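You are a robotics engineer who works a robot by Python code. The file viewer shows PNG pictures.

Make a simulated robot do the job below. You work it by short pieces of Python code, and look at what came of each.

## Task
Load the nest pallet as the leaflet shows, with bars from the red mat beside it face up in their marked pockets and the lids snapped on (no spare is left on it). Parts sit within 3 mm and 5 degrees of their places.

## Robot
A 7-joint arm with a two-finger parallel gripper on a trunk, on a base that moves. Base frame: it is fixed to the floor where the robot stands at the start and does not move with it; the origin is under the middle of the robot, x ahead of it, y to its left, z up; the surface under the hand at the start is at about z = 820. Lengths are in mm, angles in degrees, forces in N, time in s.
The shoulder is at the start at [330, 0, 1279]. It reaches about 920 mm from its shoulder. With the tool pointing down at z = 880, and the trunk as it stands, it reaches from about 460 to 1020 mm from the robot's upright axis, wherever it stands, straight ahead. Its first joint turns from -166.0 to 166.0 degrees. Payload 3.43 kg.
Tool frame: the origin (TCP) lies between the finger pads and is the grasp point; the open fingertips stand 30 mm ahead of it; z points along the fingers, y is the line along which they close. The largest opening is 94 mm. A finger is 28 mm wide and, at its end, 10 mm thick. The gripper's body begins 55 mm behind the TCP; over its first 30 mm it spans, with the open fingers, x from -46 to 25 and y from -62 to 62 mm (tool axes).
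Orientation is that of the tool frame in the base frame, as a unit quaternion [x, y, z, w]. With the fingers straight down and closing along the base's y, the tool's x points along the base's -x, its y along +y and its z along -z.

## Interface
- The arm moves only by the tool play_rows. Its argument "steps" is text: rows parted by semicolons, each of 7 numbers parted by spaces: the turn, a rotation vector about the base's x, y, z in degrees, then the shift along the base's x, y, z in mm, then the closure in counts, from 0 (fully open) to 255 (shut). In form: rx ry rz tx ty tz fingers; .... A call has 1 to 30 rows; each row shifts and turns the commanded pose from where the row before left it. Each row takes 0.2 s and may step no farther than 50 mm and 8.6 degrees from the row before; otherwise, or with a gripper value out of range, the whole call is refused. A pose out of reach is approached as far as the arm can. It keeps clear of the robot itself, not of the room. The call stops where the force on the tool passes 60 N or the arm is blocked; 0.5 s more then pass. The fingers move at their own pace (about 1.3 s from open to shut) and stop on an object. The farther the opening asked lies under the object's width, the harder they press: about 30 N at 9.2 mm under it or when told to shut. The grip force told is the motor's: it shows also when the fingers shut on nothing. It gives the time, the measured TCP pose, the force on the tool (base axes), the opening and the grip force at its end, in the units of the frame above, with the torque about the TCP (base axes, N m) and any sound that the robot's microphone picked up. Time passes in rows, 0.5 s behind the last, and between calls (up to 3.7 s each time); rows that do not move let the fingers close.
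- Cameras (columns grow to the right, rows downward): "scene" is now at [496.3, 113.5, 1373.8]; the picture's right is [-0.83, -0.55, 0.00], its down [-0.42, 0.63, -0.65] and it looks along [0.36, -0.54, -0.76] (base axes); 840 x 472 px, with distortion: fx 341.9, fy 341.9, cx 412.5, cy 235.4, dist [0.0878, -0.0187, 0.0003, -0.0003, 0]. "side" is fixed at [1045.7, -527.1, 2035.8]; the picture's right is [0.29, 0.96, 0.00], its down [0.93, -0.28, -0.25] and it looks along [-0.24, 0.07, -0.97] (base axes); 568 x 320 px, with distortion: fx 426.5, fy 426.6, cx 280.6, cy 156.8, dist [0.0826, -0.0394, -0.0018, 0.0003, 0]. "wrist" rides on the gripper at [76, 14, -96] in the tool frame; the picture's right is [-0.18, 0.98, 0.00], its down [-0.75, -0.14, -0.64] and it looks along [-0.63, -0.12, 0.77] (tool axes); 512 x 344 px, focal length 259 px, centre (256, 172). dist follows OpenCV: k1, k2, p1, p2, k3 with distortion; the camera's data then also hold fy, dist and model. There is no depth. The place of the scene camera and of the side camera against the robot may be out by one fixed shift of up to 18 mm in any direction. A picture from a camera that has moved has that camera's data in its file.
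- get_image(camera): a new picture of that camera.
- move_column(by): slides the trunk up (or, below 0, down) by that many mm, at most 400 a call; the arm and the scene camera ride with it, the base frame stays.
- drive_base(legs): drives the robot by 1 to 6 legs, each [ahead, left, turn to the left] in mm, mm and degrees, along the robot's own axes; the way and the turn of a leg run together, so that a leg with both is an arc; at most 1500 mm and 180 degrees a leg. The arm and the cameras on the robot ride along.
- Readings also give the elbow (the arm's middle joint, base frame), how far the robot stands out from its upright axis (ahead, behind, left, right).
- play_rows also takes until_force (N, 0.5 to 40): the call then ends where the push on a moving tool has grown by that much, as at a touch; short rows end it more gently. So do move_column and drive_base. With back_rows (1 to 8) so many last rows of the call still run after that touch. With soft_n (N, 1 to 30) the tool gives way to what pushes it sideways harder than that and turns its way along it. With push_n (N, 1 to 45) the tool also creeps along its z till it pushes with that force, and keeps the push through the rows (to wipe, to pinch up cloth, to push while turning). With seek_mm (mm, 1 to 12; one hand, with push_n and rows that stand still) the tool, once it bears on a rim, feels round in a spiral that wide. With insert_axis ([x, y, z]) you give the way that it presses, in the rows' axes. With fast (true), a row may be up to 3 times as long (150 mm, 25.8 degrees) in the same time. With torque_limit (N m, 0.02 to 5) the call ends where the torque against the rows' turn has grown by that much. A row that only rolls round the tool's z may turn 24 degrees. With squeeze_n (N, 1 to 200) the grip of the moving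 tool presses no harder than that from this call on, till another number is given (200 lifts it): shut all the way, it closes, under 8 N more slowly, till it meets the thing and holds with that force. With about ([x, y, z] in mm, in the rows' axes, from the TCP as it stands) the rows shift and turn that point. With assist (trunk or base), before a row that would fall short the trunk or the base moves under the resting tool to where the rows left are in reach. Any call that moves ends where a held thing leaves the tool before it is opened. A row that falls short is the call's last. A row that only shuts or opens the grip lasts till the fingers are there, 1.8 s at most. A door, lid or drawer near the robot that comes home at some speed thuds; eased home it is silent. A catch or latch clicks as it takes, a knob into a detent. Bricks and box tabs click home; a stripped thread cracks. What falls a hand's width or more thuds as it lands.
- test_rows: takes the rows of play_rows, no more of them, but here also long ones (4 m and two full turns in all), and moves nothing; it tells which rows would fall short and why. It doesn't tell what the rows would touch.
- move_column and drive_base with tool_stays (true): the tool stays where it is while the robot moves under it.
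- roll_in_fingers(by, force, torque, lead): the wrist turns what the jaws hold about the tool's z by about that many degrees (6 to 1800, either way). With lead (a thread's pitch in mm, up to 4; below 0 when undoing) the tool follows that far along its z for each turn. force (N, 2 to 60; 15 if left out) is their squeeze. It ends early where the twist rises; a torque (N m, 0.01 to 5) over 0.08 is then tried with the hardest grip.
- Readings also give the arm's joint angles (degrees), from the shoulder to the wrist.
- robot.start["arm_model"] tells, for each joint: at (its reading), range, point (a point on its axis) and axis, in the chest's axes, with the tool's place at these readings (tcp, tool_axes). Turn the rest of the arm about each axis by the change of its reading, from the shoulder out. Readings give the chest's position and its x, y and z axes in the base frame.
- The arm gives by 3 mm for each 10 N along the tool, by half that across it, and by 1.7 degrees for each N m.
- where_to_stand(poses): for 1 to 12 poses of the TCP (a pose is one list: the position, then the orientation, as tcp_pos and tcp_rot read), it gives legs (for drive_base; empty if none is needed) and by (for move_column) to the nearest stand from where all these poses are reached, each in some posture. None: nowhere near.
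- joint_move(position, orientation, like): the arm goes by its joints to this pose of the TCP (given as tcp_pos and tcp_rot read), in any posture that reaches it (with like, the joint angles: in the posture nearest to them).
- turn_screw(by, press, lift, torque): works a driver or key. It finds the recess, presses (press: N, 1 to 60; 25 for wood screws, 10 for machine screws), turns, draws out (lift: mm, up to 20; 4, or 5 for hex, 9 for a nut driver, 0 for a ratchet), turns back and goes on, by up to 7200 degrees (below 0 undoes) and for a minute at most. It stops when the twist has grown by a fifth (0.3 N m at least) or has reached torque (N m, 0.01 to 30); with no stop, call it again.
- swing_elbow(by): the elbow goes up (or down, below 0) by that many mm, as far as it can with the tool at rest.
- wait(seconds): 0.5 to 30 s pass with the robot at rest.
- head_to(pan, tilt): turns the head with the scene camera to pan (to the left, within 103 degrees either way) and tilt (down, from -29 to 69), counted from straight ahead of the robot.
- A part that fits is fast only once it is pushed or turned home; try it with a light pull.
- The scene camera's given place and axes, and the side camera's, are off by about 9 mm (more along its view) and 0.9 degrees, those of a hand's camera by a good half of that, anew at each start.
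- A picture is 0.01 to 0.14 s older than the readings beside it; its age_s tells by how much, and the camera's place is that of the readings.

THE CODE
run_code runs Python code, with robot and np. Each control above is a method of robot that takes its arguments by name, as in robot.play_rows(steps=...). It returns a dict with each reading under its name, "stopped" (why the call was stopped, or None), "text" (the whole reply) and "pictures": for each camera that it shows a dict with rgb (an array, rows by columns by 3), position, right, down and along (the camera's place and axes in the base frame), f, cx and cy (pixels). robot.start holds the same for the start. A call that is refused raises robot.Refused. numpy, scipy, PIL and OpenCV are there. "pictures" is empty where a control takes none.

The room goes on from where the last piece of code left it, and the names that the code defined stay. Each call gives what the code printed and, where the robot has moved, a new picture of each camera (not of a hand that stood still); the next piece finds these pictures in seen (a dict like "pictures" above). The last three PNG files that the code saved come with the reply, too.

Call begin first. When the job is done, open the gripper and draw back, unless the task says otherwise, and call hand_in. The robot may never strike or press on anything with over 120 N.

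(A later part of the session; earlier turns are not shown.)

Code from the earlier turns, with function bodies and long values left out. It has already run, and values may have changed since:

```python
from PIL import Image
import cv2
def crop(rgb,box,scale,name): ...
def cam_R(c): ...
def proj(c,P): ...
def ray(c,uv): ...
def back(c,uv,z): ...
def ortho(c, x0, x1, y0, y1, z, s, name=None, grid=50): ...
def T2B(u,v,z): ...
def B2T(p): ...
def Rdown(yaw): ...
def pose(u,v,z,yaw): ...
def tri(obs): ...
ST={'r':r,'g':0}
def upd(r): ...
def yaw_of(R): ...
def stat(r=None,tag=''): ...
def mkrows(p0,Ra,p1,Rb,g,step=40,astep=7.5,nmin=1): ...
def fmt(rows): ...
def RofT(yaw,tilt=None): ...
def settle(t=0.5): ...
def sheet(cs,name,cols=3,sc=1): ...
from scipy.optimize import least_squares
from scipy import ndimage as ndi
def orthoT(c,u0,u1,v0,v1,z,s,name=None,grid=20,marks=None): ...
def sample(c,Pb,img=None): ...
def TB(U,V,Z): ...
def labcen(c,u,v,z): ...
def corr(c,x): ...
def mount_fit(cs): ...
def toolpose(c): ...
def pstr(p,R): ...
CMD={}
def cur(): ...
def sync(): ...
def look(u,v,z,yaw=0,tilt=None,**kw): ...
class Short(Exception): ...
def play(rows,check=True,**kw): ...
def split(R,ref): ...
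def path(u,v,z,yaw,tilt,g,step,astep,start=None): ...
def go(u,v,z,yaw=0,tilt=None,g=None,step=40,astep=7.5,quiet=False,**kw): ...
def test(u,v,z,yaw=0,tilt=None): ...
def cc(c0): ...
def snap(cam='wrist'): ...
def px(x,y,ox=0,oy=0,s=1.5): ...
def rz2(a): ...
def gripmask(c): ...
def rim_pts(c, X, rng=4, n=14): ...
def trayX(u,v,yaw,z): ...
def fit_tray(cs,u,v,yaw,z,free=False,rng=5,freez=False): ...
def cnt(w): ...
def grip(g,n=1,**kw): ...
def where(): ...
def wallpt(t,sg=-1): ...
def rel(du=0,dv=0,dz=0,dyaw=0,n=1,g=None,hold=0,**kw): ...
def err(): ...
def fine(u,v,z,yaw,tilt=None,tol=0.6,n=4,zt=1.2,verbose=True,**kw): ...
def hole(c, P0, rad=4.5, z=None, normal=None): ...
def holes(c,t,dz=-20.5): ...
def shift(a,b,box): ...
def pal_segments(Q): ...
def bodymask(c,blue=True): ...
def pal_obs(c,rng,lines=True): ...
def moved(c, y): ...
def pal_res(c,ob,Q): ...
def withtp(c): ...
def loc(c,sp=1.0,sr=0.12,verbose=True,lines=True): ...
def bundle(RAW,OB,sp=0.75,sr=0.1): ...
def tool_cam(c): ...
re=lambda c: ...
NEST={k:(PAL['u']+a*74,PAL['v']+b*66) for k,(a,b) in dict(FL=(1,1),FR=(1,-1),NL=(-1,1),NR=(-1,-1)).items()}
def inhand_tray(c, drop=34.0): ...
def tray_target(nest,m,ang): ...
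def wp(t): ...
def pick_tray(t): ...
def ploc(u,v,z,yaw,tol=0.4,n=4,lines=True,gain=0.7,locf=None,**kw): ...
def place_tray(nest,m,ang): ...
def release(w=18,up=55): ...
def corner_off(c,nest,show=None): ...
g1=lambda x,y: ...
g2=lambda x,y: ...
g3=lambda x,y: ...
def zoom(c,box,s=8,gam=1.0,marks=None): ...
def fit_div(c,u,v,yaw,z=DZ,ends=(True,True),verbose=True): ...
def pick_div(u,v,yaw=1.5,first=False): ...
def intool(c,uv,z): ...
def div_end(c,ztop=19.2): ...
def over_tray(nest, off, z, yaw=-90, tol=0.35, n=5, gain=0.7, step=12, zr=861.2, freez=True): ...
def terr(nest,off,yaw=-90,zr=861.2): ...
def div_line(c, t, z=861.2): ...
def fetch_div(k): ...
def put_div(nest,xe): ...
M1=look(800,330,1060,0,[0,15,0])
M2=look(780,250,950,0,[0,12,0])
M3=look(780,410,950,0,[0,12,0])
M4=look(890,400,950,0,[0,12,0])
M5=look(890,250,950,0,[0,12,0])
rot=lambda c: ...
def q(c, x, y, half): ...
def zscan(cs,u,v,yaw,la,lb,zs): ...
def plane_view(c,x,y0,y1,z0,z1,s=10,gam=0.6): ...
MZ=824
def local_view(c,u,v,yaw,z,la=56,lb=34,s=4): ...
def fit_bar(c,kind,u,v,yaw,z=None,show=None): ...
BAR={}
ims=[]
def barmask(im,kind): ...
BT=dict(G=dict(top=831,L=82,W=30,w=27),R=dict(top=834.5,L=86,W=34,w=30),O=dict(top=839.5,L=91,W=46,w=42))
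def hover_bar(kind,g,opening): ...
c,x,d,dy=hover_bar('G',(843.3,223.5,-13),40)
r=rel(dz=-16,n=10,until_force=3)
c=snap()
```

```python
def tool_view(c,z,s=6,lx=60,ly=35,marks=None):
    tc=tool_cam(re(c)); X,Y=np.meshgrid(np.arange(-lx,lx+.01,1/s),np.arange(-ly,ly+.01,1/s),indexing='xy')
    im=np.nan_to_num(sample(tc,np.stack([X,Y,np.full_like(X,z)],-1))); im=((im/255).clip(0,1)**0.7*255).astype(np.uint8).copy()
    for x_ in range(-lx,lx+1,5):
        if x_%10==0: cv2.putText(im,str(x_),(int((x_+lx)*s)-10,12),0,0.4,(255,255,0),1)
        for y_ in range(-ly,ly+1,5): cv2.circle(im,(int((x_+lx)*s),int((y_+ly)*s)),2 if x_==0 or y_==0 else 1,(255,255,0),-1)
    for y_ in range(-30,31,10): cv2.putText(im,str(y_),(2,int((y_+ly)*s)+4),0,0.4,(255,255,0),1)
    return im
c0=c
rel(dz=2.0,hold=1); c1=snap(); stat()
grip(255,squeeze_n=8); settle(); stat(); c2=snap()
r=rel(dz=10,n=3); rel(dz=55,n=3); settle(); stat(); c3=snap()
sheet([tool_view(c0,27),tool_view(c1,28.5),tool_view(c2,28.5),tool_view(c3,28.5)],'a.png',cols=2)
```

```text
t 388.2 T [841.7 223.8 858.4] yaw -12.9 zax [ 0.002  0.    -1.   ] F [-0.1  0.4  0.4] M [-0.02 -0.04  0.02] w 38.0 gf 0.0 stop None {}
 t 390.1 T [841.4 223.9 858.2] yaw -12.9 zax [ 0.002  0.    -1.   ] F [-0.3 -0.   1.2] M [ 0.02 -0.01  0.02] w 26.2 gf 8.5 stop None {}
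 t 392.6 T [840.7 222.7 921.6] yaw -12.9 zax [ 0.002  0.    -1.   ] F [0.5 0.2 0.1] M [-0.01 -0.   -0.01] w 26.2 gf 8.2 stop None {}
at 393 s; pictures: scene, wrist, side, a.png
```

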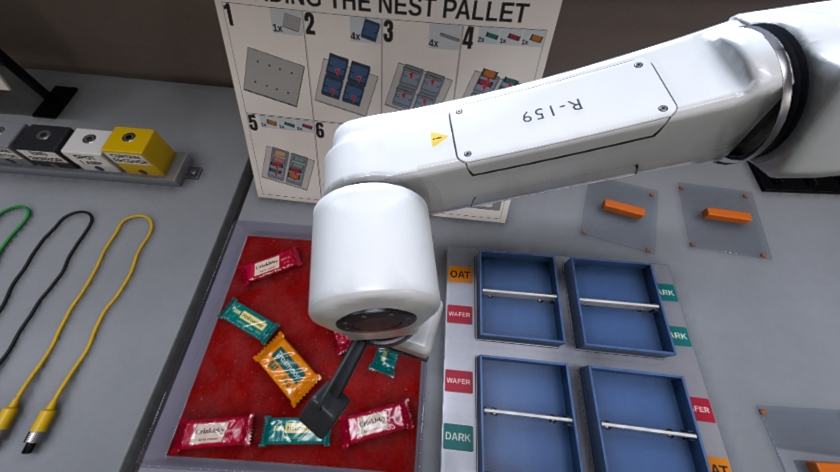

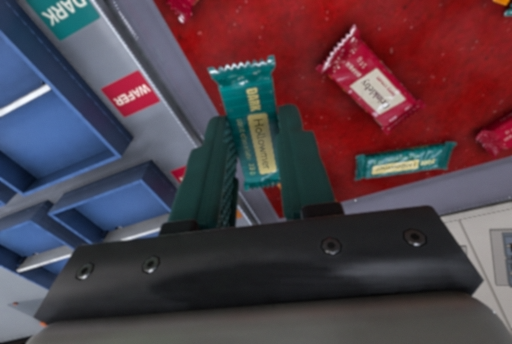

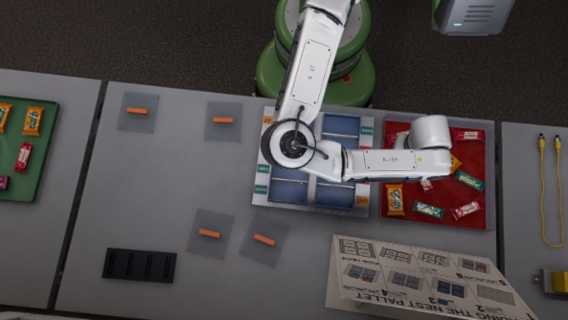

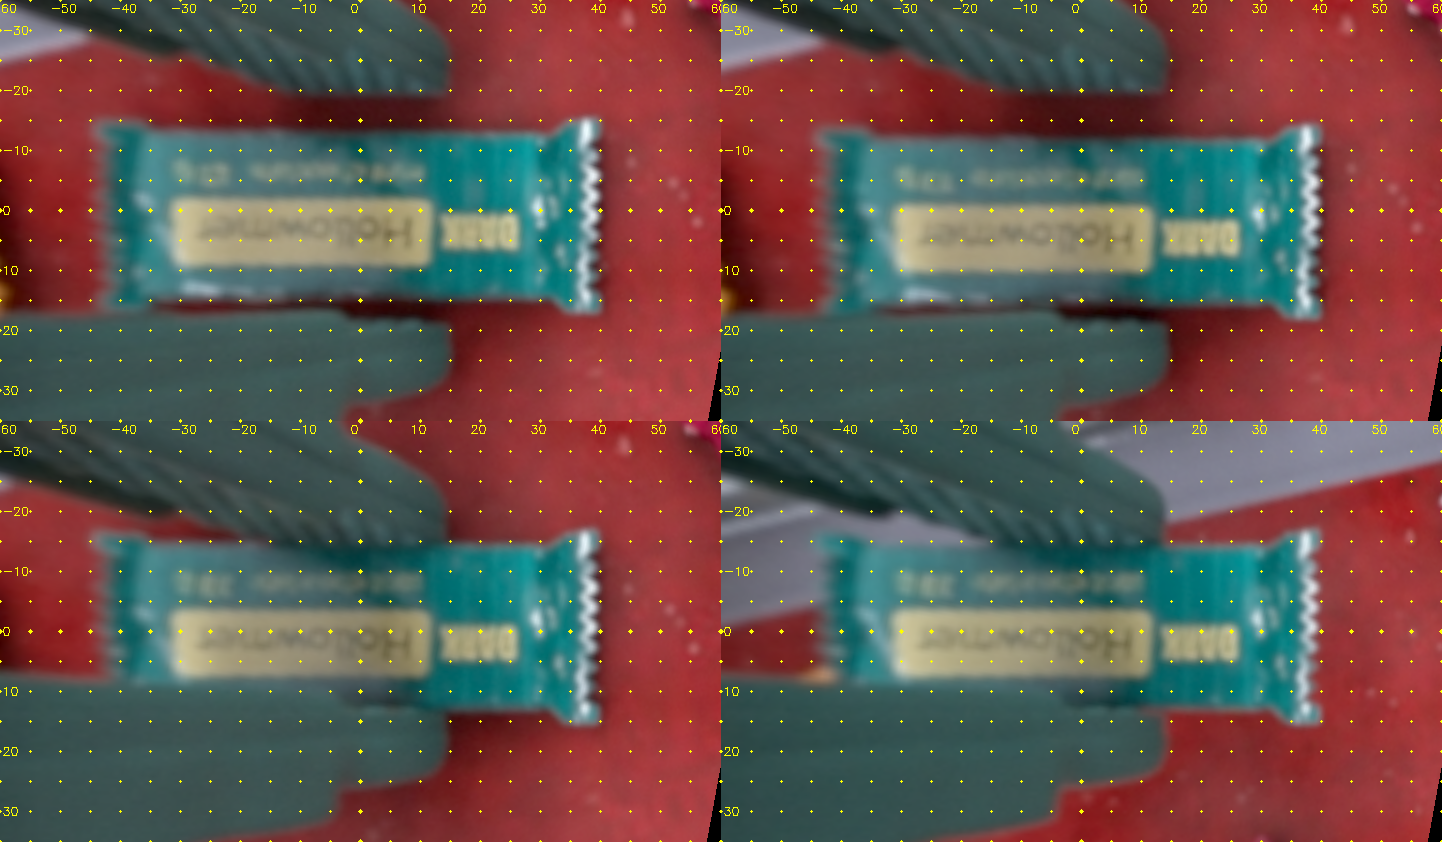

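```python
def put_bar(nest,side,xc,yc=-0.3,zh=902,depth=34,rel_open=5):
    off=(xc,-30.25*side+yc)
    p=B2T(cur()[0])
    go(NEST[nest][0]+30.25*side,NEST[nest][1],930,-90,quiet=True,step=30); print(ST['r']['joint angles'],ST['r']['elbow'])
    c,d=over_tray(nest,off,zh,tol=0.7,n=3)
    r=rel(d[0]*.6,d[1]*.6,-depth,n=14,until_force=2.5); stat()
    c2,d,h=terr(nest,off)
    sheet([c,c2],'b.png',cols=2,sc=1.5); return h
h=put_bar('FR',1,-1.3)
```

```text
[64.2, 85.0, -108.9, 108.4, -100.8, 73.8, -43.4] [570.5, -596.3, 1235.3]
tray [ 9.2391e+02 -7.5950e+01  3.0000e-02  8.6152e+02  6.0500e+01  5.3000e+01] n [[6, 14, 12, 2]] rms 0.38
  err [1.68 1.37 0.36] dyaw -0.25 tilt [ 0.12  0.07 -0.  ]
tray [ 9.2374e+02 -7.5870e+01  1.0000e-02  8.6161e+02  6.0500e+01  5.3000e+01] n [[6, 14, 12, 1]] rms 0.38
  err [-0.36  0.26  0.89] dyaw 0.27 tilt [ 0.15  0.1  -0.  ]
 t 401.0 T [955.2 -73.8 874.1] yaw -90.1 zax [-0.002  0.004 -1.   ] F [-0.3  0.3  1.2] M [-0.05 -0.01 -0.02] w 26.2 gf 8.3 stop stopped in row 14: the force on the tool changed by as much as was asked; the commanded pose now lies on the row's line, as far along as the tool got {}
tray [ 9.2441e+02 -7.6930e+01  4.0000e-02  8.6154e+02  6.0500e+01  5.3000e+01] n [[6, 13, 12, 0]] rms 0.40
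  err [-1.03 -1.16] z 873.05
at 401 s; pictures: scene, wrist, side, b.png
```

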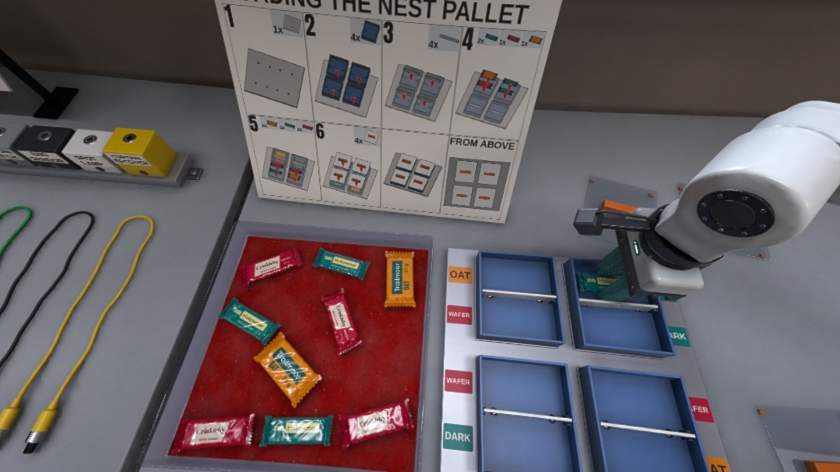

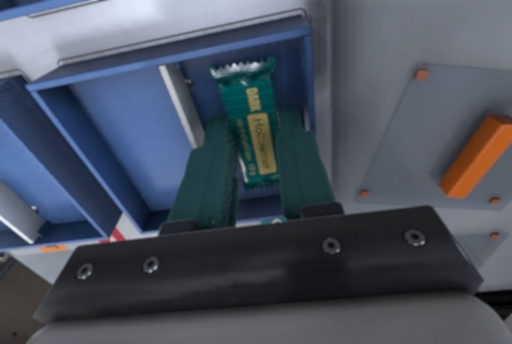

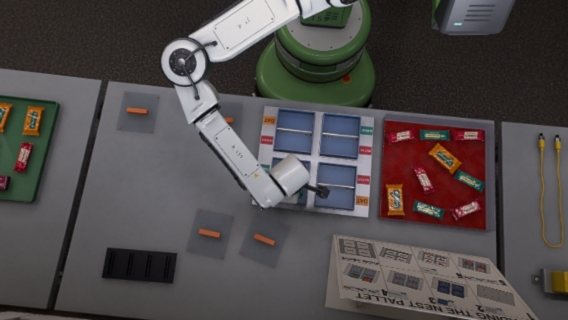

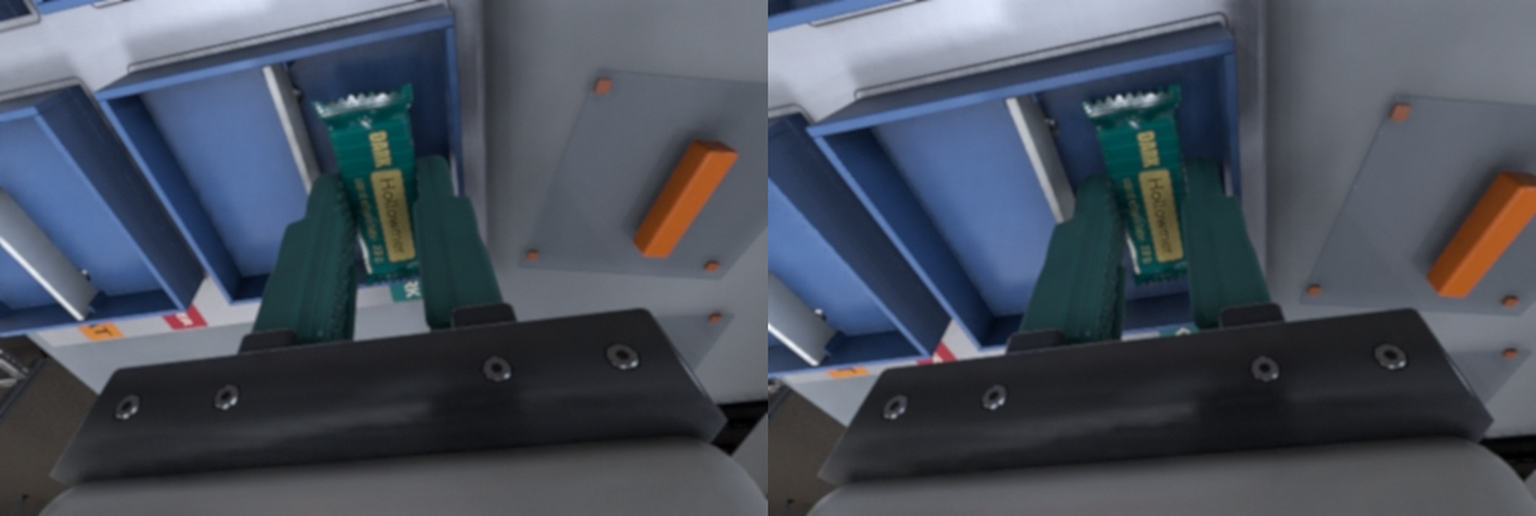

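```python
def drop_bar(nest,side,xc,kind,yc=-0.3,by=5):
    off=(xc,-30.25*side+yc); c,d,h=terr(nest,off)
    if np.linalg.norm(d)>0.8:
        rel(d[0]*.8,d[1]*.8,0.8,hold=1); c,d,h=terr(nest,off)
    w=ST['r']['gripper_width']; grip(cnt(w+by)); stat()
    r=rel(dz=25,n=5,until_force=4); stat(); rel(dz=30,n=2); grip(cnt(70)); settle()
    return check_bar(nest,side,kind)
def pocket_view(c,nest,side,kind,t=None):
    t=fit_tray([c],*NEST[nest],0,861.2,freez=True) if t is None else t
    q=t[:2]+rz2(t[2])@[30.25*side,0]; z=t[3]-20.5+(BT[kind]['top']-MZ)/2
    s=7; im,A,B=local_view(c,q[0],q[1],t[2]-90,z,s=s); im=((np.nan_to_num(im)/255).clip(0,1)**0.7*255).astype(np.uint8).copy()
    for a in range(-55,56,5):
        if a%10==0: cv2.putText(im,str(a),(int((a+56)*s)-10,12),0,0.4,(255,255,0),1)
        for b in range(-30,31,5): cv2.circle(im,(int((a+56)*s),int((b+34)*s)),2 if a==0 or b==0 else 1,(255,255,0),-1)
    L,W=BT[kind]['L']/2,BT[kind]['W']/2
    cv2.rectangle(im,(int((56-L)*s),int((34-W)*s)),(int((56+L)*s),int((34+W)*s)),(255,0,255),1)
    return im
def check_bar(nest,side,kind):
    c=snap(); im=pocket_view(c,nest,side,kind); Image.fromarray(im).save('c.png'); return c
c=drop_bar('FR',1,-1.3,'G')
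```

```text
tray [ 9.2442e+02 -7.6930e+01  3.0000e-02  8.6155e+02  6.0500e+01  5.3000e+01] n [[6, 13, 12, 0]] rms 0.40
  err [-1.01 -1.15] z 873.04
tray [ 9.2301e+02 -7.5840e+01  6.0000e-02  8.6165e+02  6.0500e+01  5.3000e+01] n [[5, 13, 12, 0]] rms 0.41
  err [-0.14  0.1 ] z 873.55
 t 402.3 T [954.6 -76.  873.8] yaw -90.1 zax [-0.004  0.005 -1.   ] F [-0.9  0.6  0.6] M [0.   0.   0.01] w 31.2 gf 0.1 stop None {}
 t 403.7 T [955.9 -74.6 898.6] yaw -90.2 zax [-0.001  0.003 -1.   ] F [0.3 0.  0. ] M [-0.01 -0.    0.04] w 31.2 gf 0.1 stop None {}
tray [ 9.2457e+02 -7.6560e+01  1.0000e-02  8.6145e+02  6.0500e+01  5.3000e+01] n [[14, 11, 11, 8]] rms 0.20
at 406 s; pictures: scene, wrist, side, c.png
```

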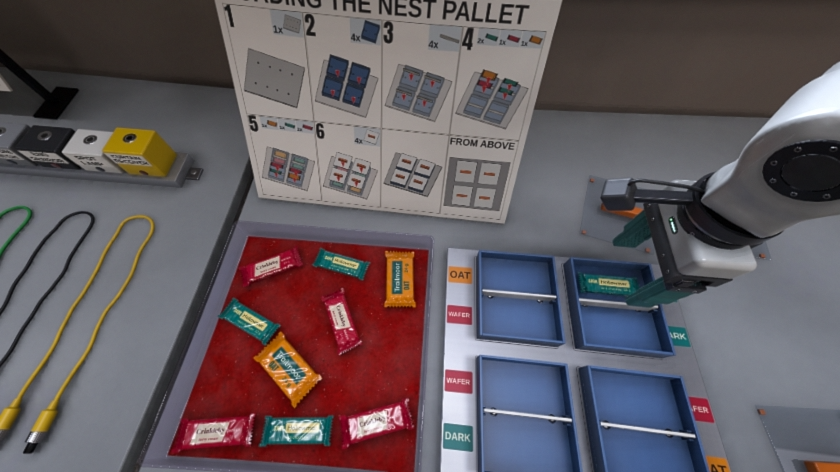

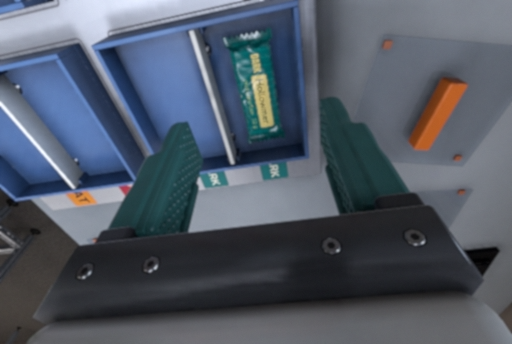

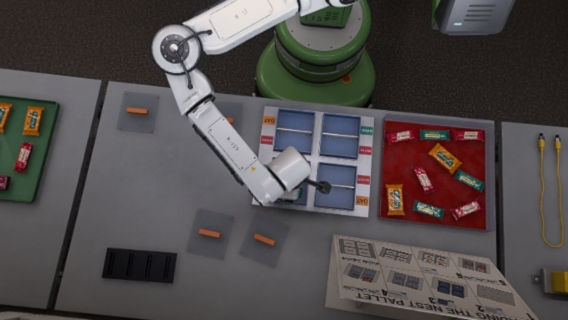

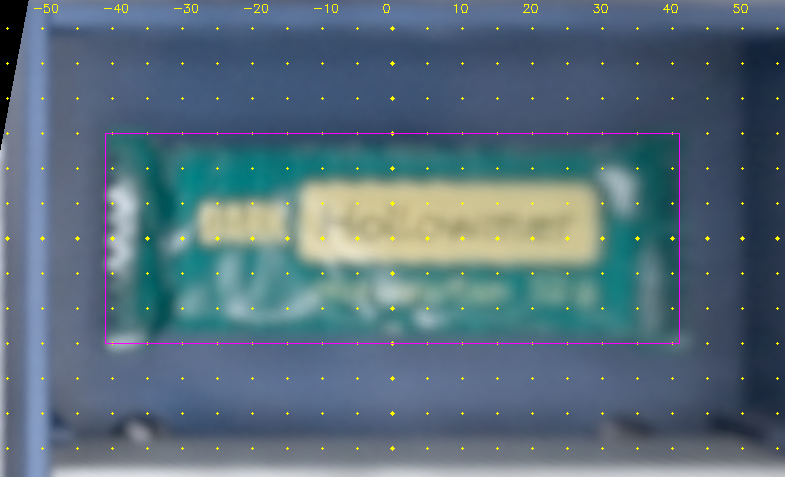

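```python
def grab_bar(kind,d,dy,opening,zg=857.0,sq=8):
    rel(d[0],d[1],0,dy,g=cnt(opening)); grip(cnt(opening))
    c=snap(); zn=0.5*(toolpose(c)[0][2]+CMD['p'][2])
    r=rel(dz=866-zn,n=4,until_force=4); stat(); assert not r['stopped']
    r=rel(dz=-16,n=10,until_force=3); stat(); assert r['stopped'] and abs(r['tcp_pos'][2]-855.3)<2.5
    rel(dz=zg-855,hold=1)
    grip(255,squeeze_n=sq); settle(); stat(); c2=snap()
    rel(dz=10,n=3); rel(dz=55,n=3); settle(); stat(); c3=snap()
    zt=zg-855+26.5-(BT[kind]['top']-831)/2
    sheet([tool_view(c2,zt),tool_view(c3,zt)],'b.png',cols=2); return c3
go(900,200,945,-100,quiet=True)
c,x,d,dy=hover_bar('G',(862.9,431.5,-114),38)
assert np.linalg.norm(d)<5 and abs(dy)<3
c3=grab_bar('G',d,dy,38)
```

```text
[-13.5, 72.8, -93.8, 76.4, -105.9, 82.5, 25.5] [872.1, -251.6, 1166.1]
G [ 860.8  428.9 -113.9] L 81.8 W 27.0
rel [-0.36 -3.46] -0.16 z 906.24 905.0
 t 416.6 T [862.1 428.8 866.7] yaw -114.1 zax [ 0.  0. -1.] F [-0.2 -0.2  0.5] M [-0.02 -0.03  0.02] w 40.0 gf 0.0 stop None {}
 t 418.9 T [861.4 427.9 855.9] yaw -114.1 zax [-0.001 -0.001 -1.   ] F [1.4 0.4 1.2] M [ 0.01  0.03 -0.01] w 42.9 gf 0.1 stop stopped in row 9: the force on the tool changed by as much as was asked; the commanded pose now lies on the row's line, as far along as the tool got {}
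 t 421.4 T [861.3 429.1 857.5] yaw -113.9 zax [-0.001  0.001 -1.   ] F [-0.5  0.8  0.4] M [-0.02  0.04  0.  ] w 26.4 gf 5.2 stop None {}
 t 424.0 T [862.1 427.5 921. ] yaw -113.9 zax [-0.001  0.001 -1.   ] F [0.9 0.2 0. ] M [ 0.01 -0.02 -0.02] w 26.4 gf 5.1 stop None {}
at 424 s; pictures: scene, wrist, side, a.png, b.png
```

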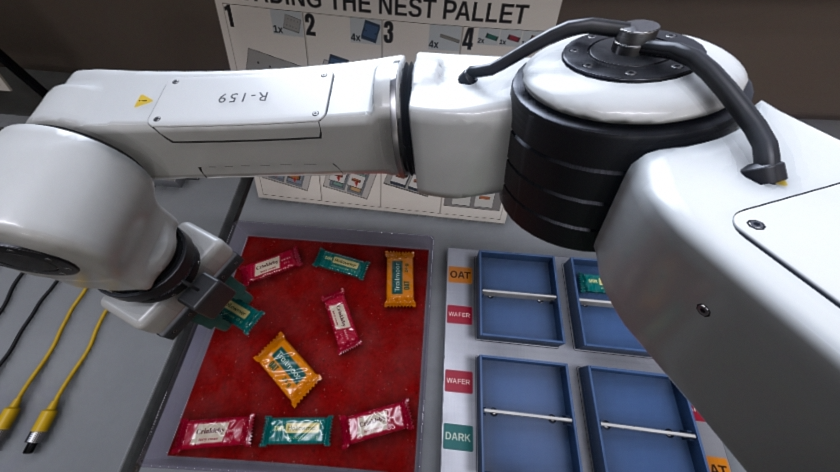

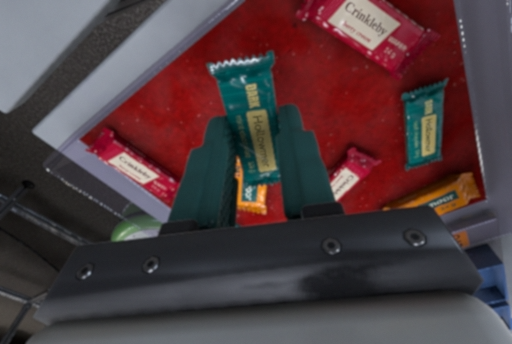

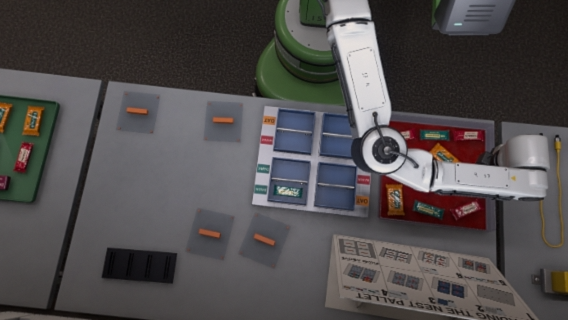

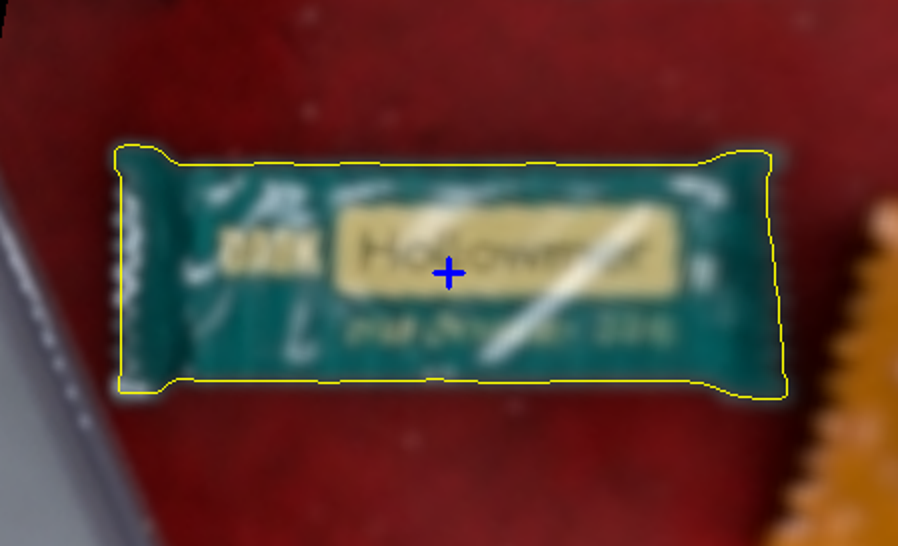

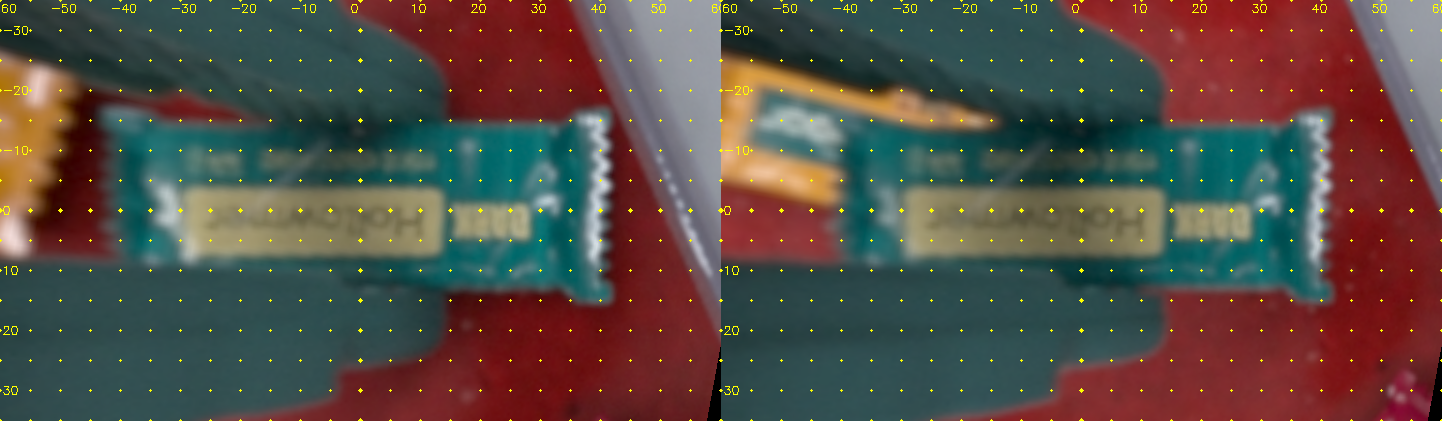

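```python
go(870,200,935,-100,quiet=True,step=30)
h=put_bar('FR',-1,0.2)
if h<875: c=drop_bar('FR',-1,0.2,'G')
```

```text
[67.5, 89.7, -114.4, 119.1, -102.5, 68.6, -35.9] [549.4, -601.4, 1261.5]
tray [ 9.2379e+02 -7.6140e+01  9.0000e-02  8.6115e+02  6.0500e+01  5.3000e+01] n [[13, 1, 6, 4]] rms 0.07
  err [-0.98  0.5   0.66] dyaw 0.14 tilt [ 0.24  0.09 -0.  ]
tray [ 9.2332e+02 -7.6410e+01  5.0000e-02  8.6110e+02  6.0500e+01  5.3000e+01] n [[13, 1, 6, 4]] rms 0.06
  err [-0.64  0.38  0.72] dyaw 0.16 tilt [ 0.31 -0.    0.  ]
tray [ 9.2353e+02 -7.6950e+01  1.5000e-01  8.6042e+02  6.0500e+01  5.3000e+01] n [[13, 0, 6, 4]] rms 0.06
  err [ 0.72 -0.04  1.22] dyaw -0.34 tilt [ 0.27 -0.14  0.  ]
 t 435.4 T [892.5 -75.5 872.9] yaw -89.6 zax [ 0.001  0.004 -1.   ] F [0.9 0.1 2.5] M [0.01 0.01 0.01] w 26.4 gf 5.3 stop stopped in row 14: the force on the tool changed by as much as was asked; the commanded pose now lies on the row's line, as far along as the tool got {}
tray [ 9.2369e+02 -7.6920e+01 -1.0000e-02  8.6110e+02  6.0500e+01  5.3000e+01] n [[12, 5, 8, 0]] rms 0.05
  err [ 1.08 -0.38] z 872.42
tray [923.7  -76.92   0.   861.09  60.5   53.  ] n [[12, 5, 8, 0]] rms 0.04
  err [ 1.09 -0.38] z 872.43
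tray [ 9.2495e+02 -7.6920e+01  4.0000e-02  8.6134e+02  6.0500e+01  5.3000e+01] n [[13, 5, 8, 0]] rms 0.05
  err [ 0.05 -0.36] z 872.89
 t 436.5 T [893.4 -76.2 873.6] yaw -89.4 zax [ 0.001  0.004 -1.   ] F [-0.3  0.1 -0.5] M [ 0.01 -0.01 -0.01] w 31.7 gf 0.1 stop None {}
 t 437.9 T [894.2 -75.7 897.5] yaw -89.6 zax [ 0.001  0.004 -1.   ] F [-0.   0.1  0.5] M [-0.02 -0.02 -0.02] w 31.7 gf 0.0 stop None {}
tray [ 9.2377e+02 -7.6690e+01  1.0000e-01  8.6084e+02  6.0500e+01  5.3000e+01] n [[13, 11, 5, 3]] rms 0.19
at 440 s; pictures: scene, wrist, side, b.png, c.png
```

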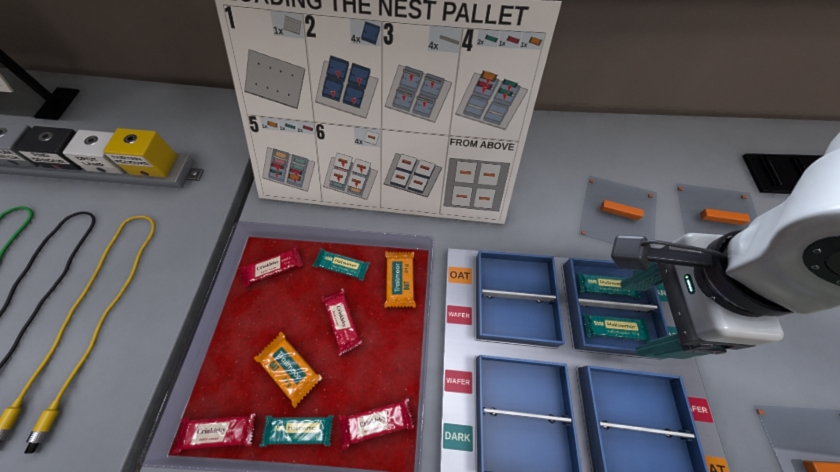

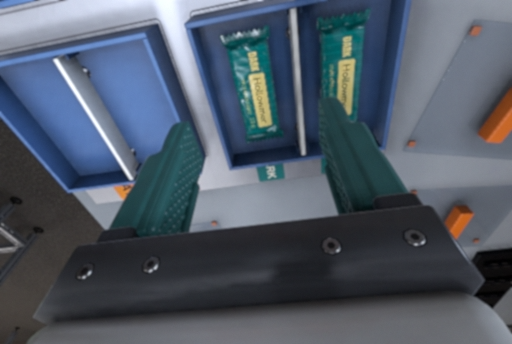

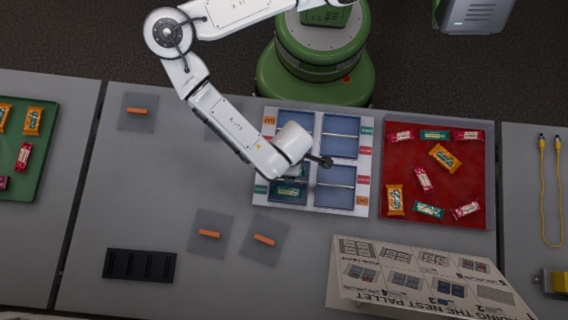

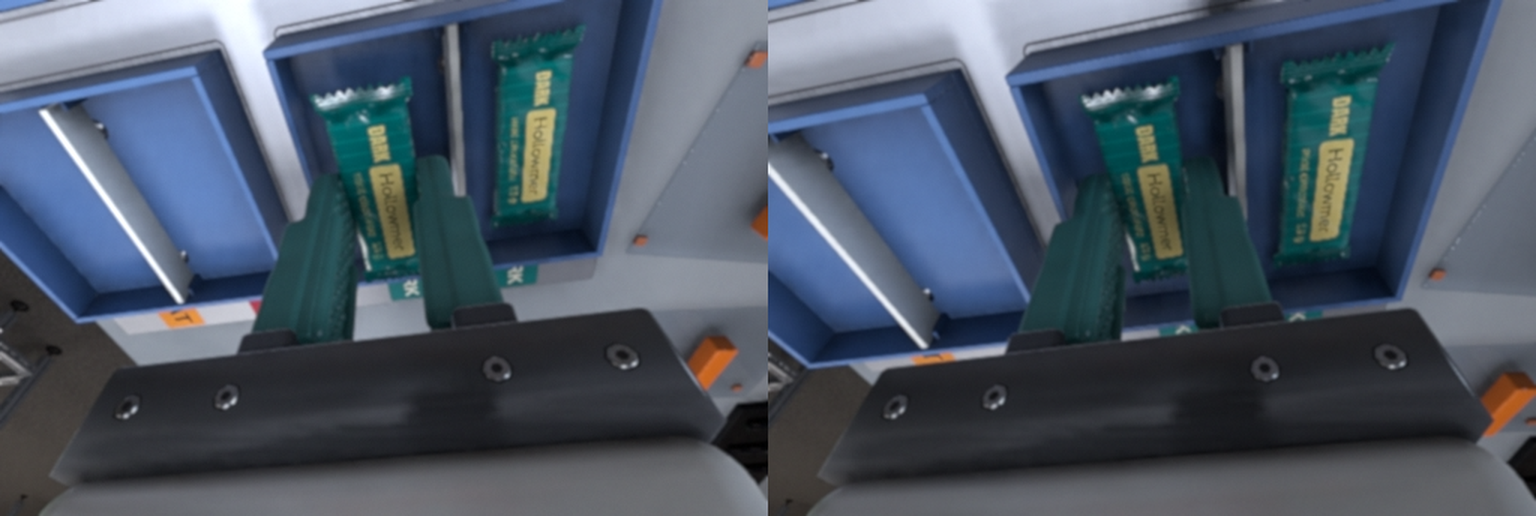

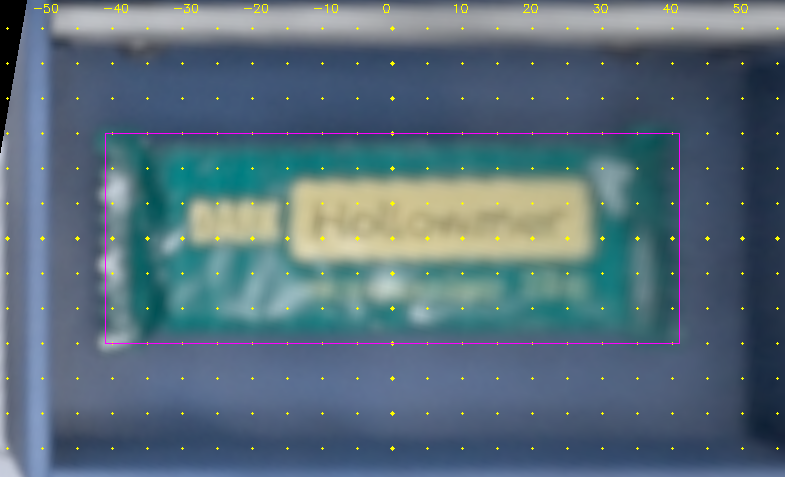

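```python
def grab_bar(kind,d,dy,opening,zg=857.0,sq=8):
    grip(cnt(opening),squeeze_n=200); rel(d[0],d[1],0,dy); stat()
    assert abs(ST['r']['gripper_width']-opening)<1.5
    c=snap(); zn=0.5*(toolpose(c)[0][2]+CMD['p'][2])
    r=rel(dz=872-zn,n=4,until_force=4); stat(); assert not r['stopped']
    r=rel(dz=-22,n=12,until_force=3); stat(); assert r['stopped'] and abs(r['tcp_pos'][2]-855.3)<2.5
    rel(dz=zg-855,hold=1)
    grip(255,squeeze_n=sq); settle(); stat(); c2=snap()
    rel(dz=10,n=3); rel(dz=55,n=3); settle(); stat(); c3=snap()
    zt=zg-855+26.5-(BT[kind]['top']-831)/2
    sheet([tool_view(c2,zt),tool_view(c3,zt)],'b.png',cols=2); return c3
go(880,200,945,-120,quiet=True)
c,x,d,dy=hover_bar('R',(872.5,301,-151.7),40)
```

```text
[8.1, 70.7, -98.1, 98.0, -110.3, 85.2, 64.3] [832.9, -378.3, 1151.2]
R [ 869.   300.6 -151.7] L 90.8 W 31.2
rel [-3.1  -0.53] 0.3 z 906.2 905.0
at 445 s; pictures: scene, wrist, side, a.png
```

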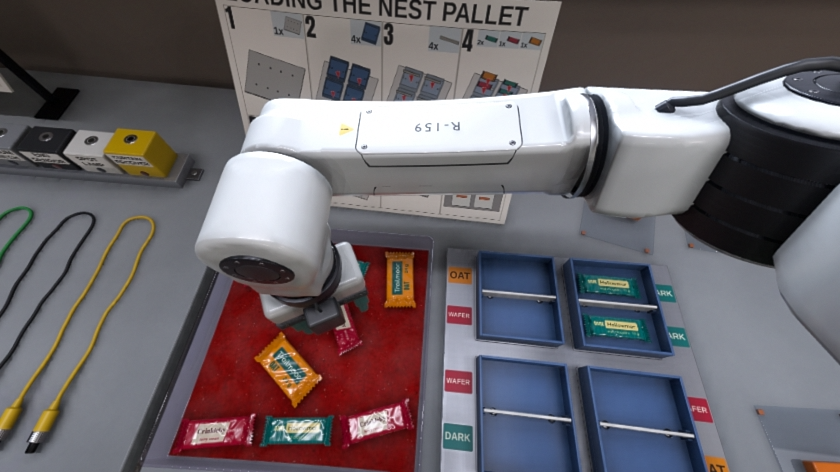

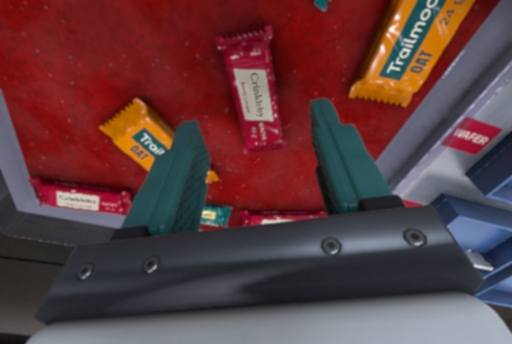

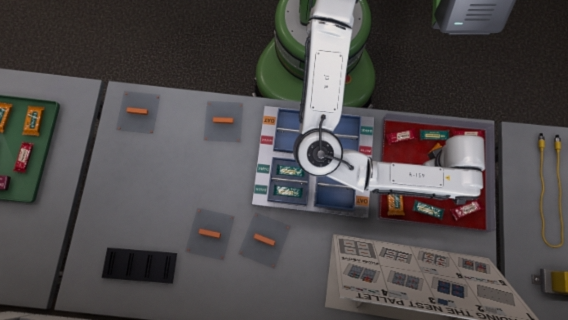

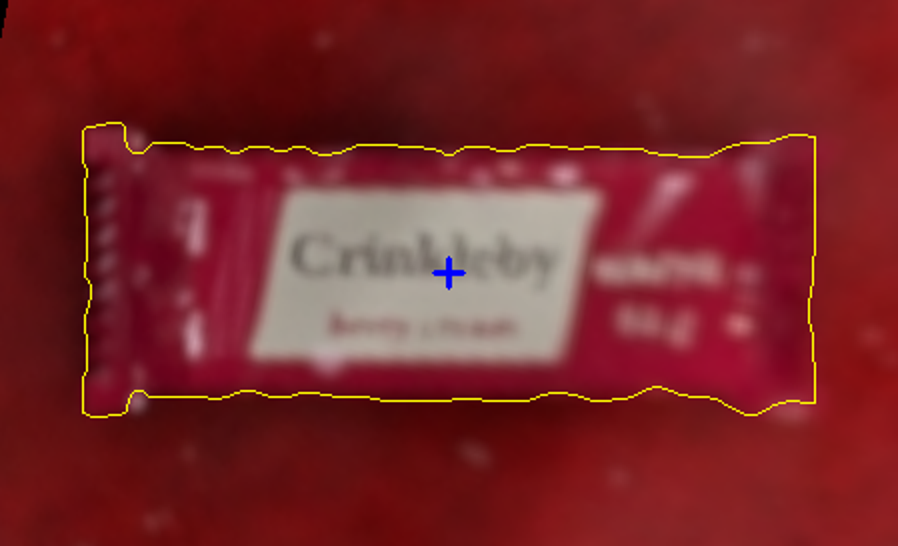

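```python
BT['R'].update(L=91,W=36)
c3=grab_bar('R',d,dy,42)
```

```text
t 446.7 T [869.5 302.4 905.3] yaw -151.4 zax [-0.001 -0.003 -1.   ] F [-0.7  0.3 -0.3] M [0.02 0.03 0.02] w 41.3 gf 0.0 stop None {}
 t 448.5 T [870.1 301.9 871.3] yaw -151.4 zax [-0.001 -0.003 -1.   ] F [ 0.8 -0.3  0.7] M [ 0.02 -0.    0.02] w 41.3 gf 0.0 stop None {}
 t 451.2 T [870.3 303.6 856.4] yaw -151.4 zax [-0.001 -0.003 -1.   ] F [-0.9 -1.2  1. ] M [ 0.03  0.   -0.01] w 41.3 gf 0.0 stop stopped in row 11: the force on the tool changed by as much as was asked; the commanded pose now lies on the row's line, as far along as the tool got {}
 t 453.8 T [871.2 302.7 857.1] yaw -151.4 zax [-0.001 -0.003 -1.   ] F [-0.2  0.   0.7] M [0.03 0.01 0.  ] w 28.7 gf 6.3 stop None {}
 t 456.4 T [869.7 300.1 922.6] yaw -151.4 zax [-0.001 -0.003 -1.   ] F [-0.3 -0.   0. ] M [-0.02  0.    0.  ] w 28.7 gf 6.4 stop None {}
at 456 s; pictures: scene, wrist, side, b.png
```

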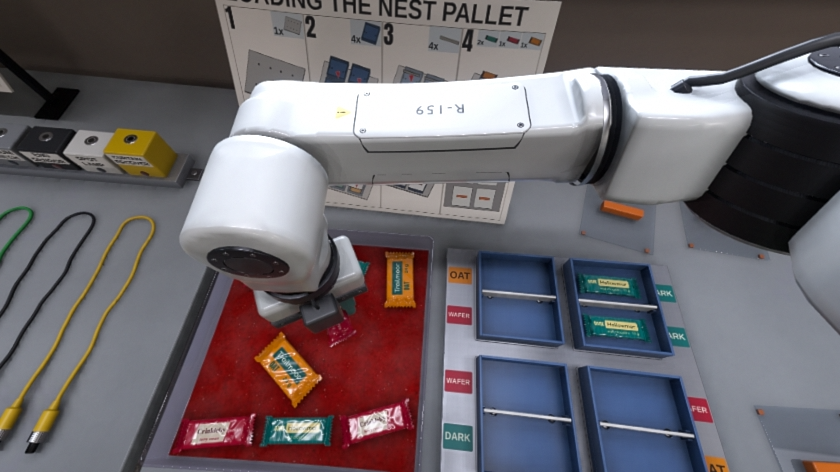

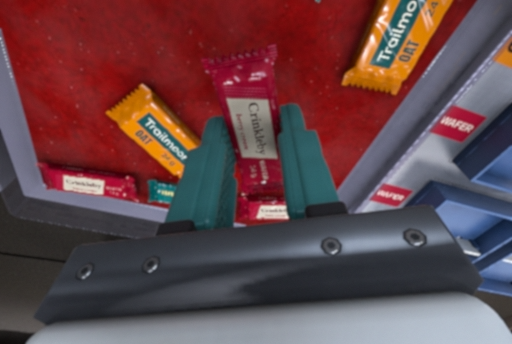

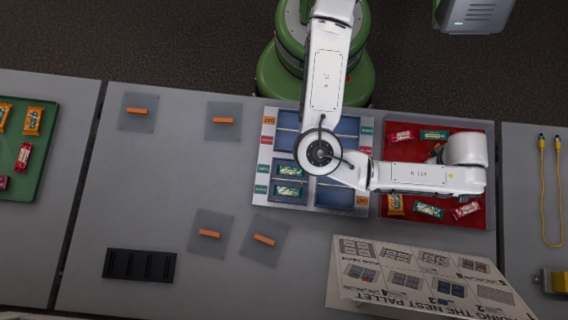

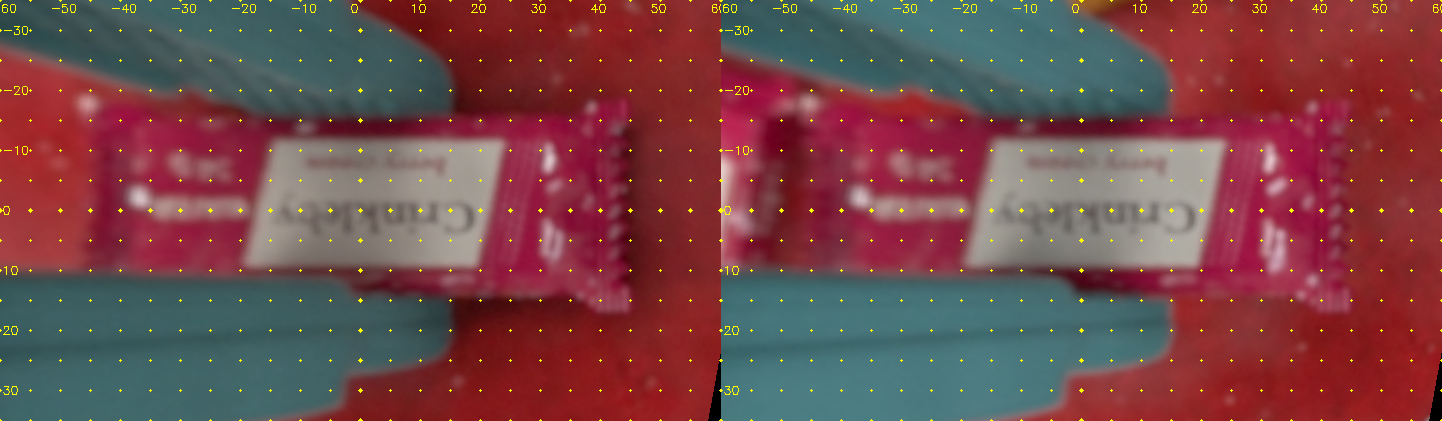

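```python
h=put_bar('FL',-1,-0.3)
if h<875: c=drop_bar('FL',-1,-0.3,'R',by=4.5)
```

```text
[46.4, 86.3, -112.2, 119.0, -104.4, 72.7, -14.1] [679.1, -564.0, 1240.5]
tray [ 9.2350e+02  5.4960e+01 -2.5000e-01  8.6029e+02  6.0500e+01  5.3000e+01] n [[13, 0, 6, 7]] rms 0.20
  err [ 0.11 -0.2  -1.33] dyaw -0.06 tilt [-0.07  0.17  0.  ]
 t 463.7 T [893.2  56.7 874.5] yaw -90.3 zax [-0.004  0.001 -1.   ] F [ 0.5 -0.5  0.8] M [-0.    0.01  0.02] w 28.7 gf 5.9 stop stopped in row 14: the force on the tool changed by as much as was asked; the commanded pose now lies on the row's line, as far along as the tool got {}
tray [ 9.2328e+02  5.5290e+01 -1.5000e-01  8.6132e+02  6.0500e+01  5.3000e+01] n [[13, 6, 8, 0]] rms 0.09
  err [-0.48 -0.29] z 873.56
tray [ 9.2332e+02  5.5300e+01 -9.0000e-02  8.6125e+02  6.0500e+01  5.3000e+01] n [[13, 7, 8, 0]] rms 0.31
  err [-0.44 -0.28] z 873.63
 t 464.4 T [893.5  56.7 874.1] yaw -90.3 zax [-0.004  0.001 -1.   ] F [-0.  -0.7  0.2] M [ 0.03  0.   -0.01] w 33.3 gf 0.1 stop None {}
 t 465.9 T [894.6  56.6 898.1] yaw -90.3 zax [-0.004  0.001 -1.   ] F [-0.9 -0.4  0. ] M [-0.03  0.01  0.02] w 33.3 gf 0.1 stop None {}
tray [ 9.2388e+02  5.4830e+01 -8.0000e-02  8.6075e+02  6.0500e+01  5.3000e+01] n [[12, 9, 6, 7]] rms 0.07
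at 469 s; pictures: scene, wrist, side, b.png, c.png
```

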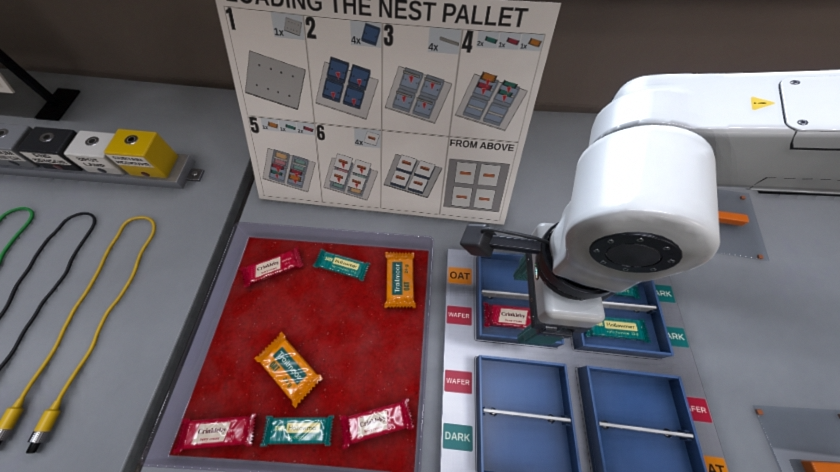

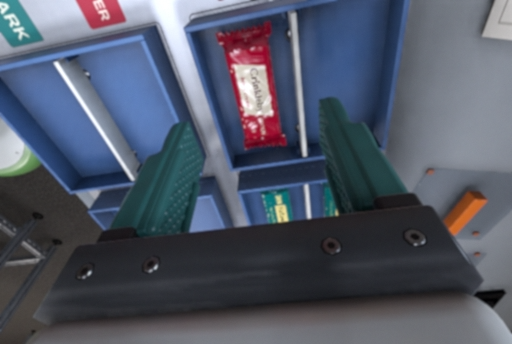

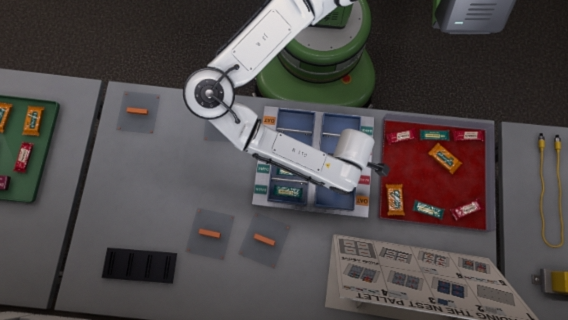

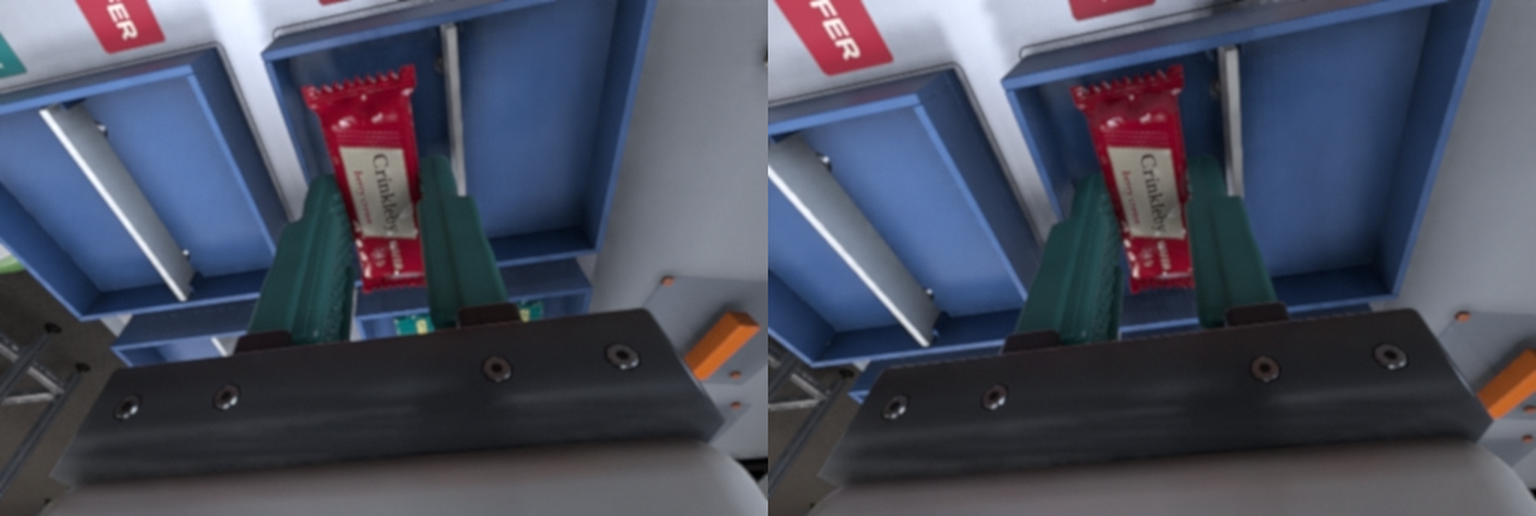

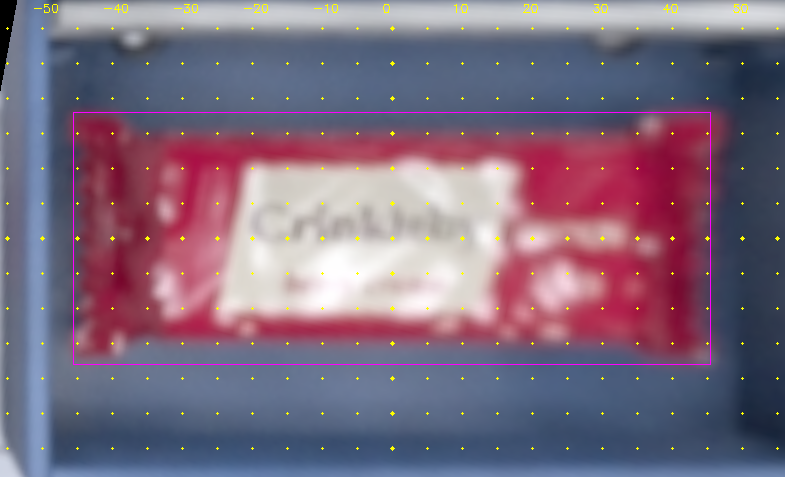

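```python
go(860,200,945,-120,quiet=True)
c,x,d,dy=hover_bar('O',(807,361,-128),54)
assert np.linalg.norm(d)<6 and abs(dy)<3
grip(255,squeeze_n=200); rel(d[0],d[1],0,dy)
r=rel(dz=-26,n=3,until_force=2); stat()
r=rel(dz=-16,n=14,until_force=1.5); stat(); c=snap(); print(pstr(*toolpose(c)))
rel(dz=35,n=3); grip(cnt(60)); settle(); c=snap(); x,o=fit_bar(c,'O',*x); p,R=toolpose(c); d=x[:2]-B2T(p)[:2]; dy=x[2]-split(R,x[2])[0]; print(d,dy)
Image.fromarray(o).resize((o.shape[1]*2,o.shape[0]*2)).save('a.png')
```

```text
[-3.7, 71.5, -98.8, 96.9, -109.7, 83.7, 51.3] [857.0, -310.4, 1157.7]
O [ 803.7  359.5 -128. ] L 89.2 W 42.5
rel [-5.   -1.31] -0.04 z 904.95 905.0
 t 476.0 T [802.3 360.5 878.9] yaw -127.8 zax [-0.001  0.004 -1.   ] F [-0.7  0.1 -0.9] M [ 0.   -0.01  0.01] w 0.1 gf 21.3 stop None {}
 t 478.8 T [801.7 360.5 869. ] yaw -127.8 zax [-0.001  0.004 -1.   ] F [ 0.5 -0.3  1.8] M [-0.04  0.02 -0.01] w 0.1 gf 21.8 stop stopped in row 11: the force on the tool changed by as much as was asked; the commanded pose now lies on the row's line, as far along as the tool got {}
T [800.88 359.75 869.38] yaw -128.02 zax [ 6.0e-04  1.5e-03 -1.0e+00]
O [ 803.8  359.1 -128. ] L 89.2 W 42.5
[ 0.99730789 -0.47468425] -0.005409091604803962
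at 482 s; pictures: scene, wrist, side, a.png
```

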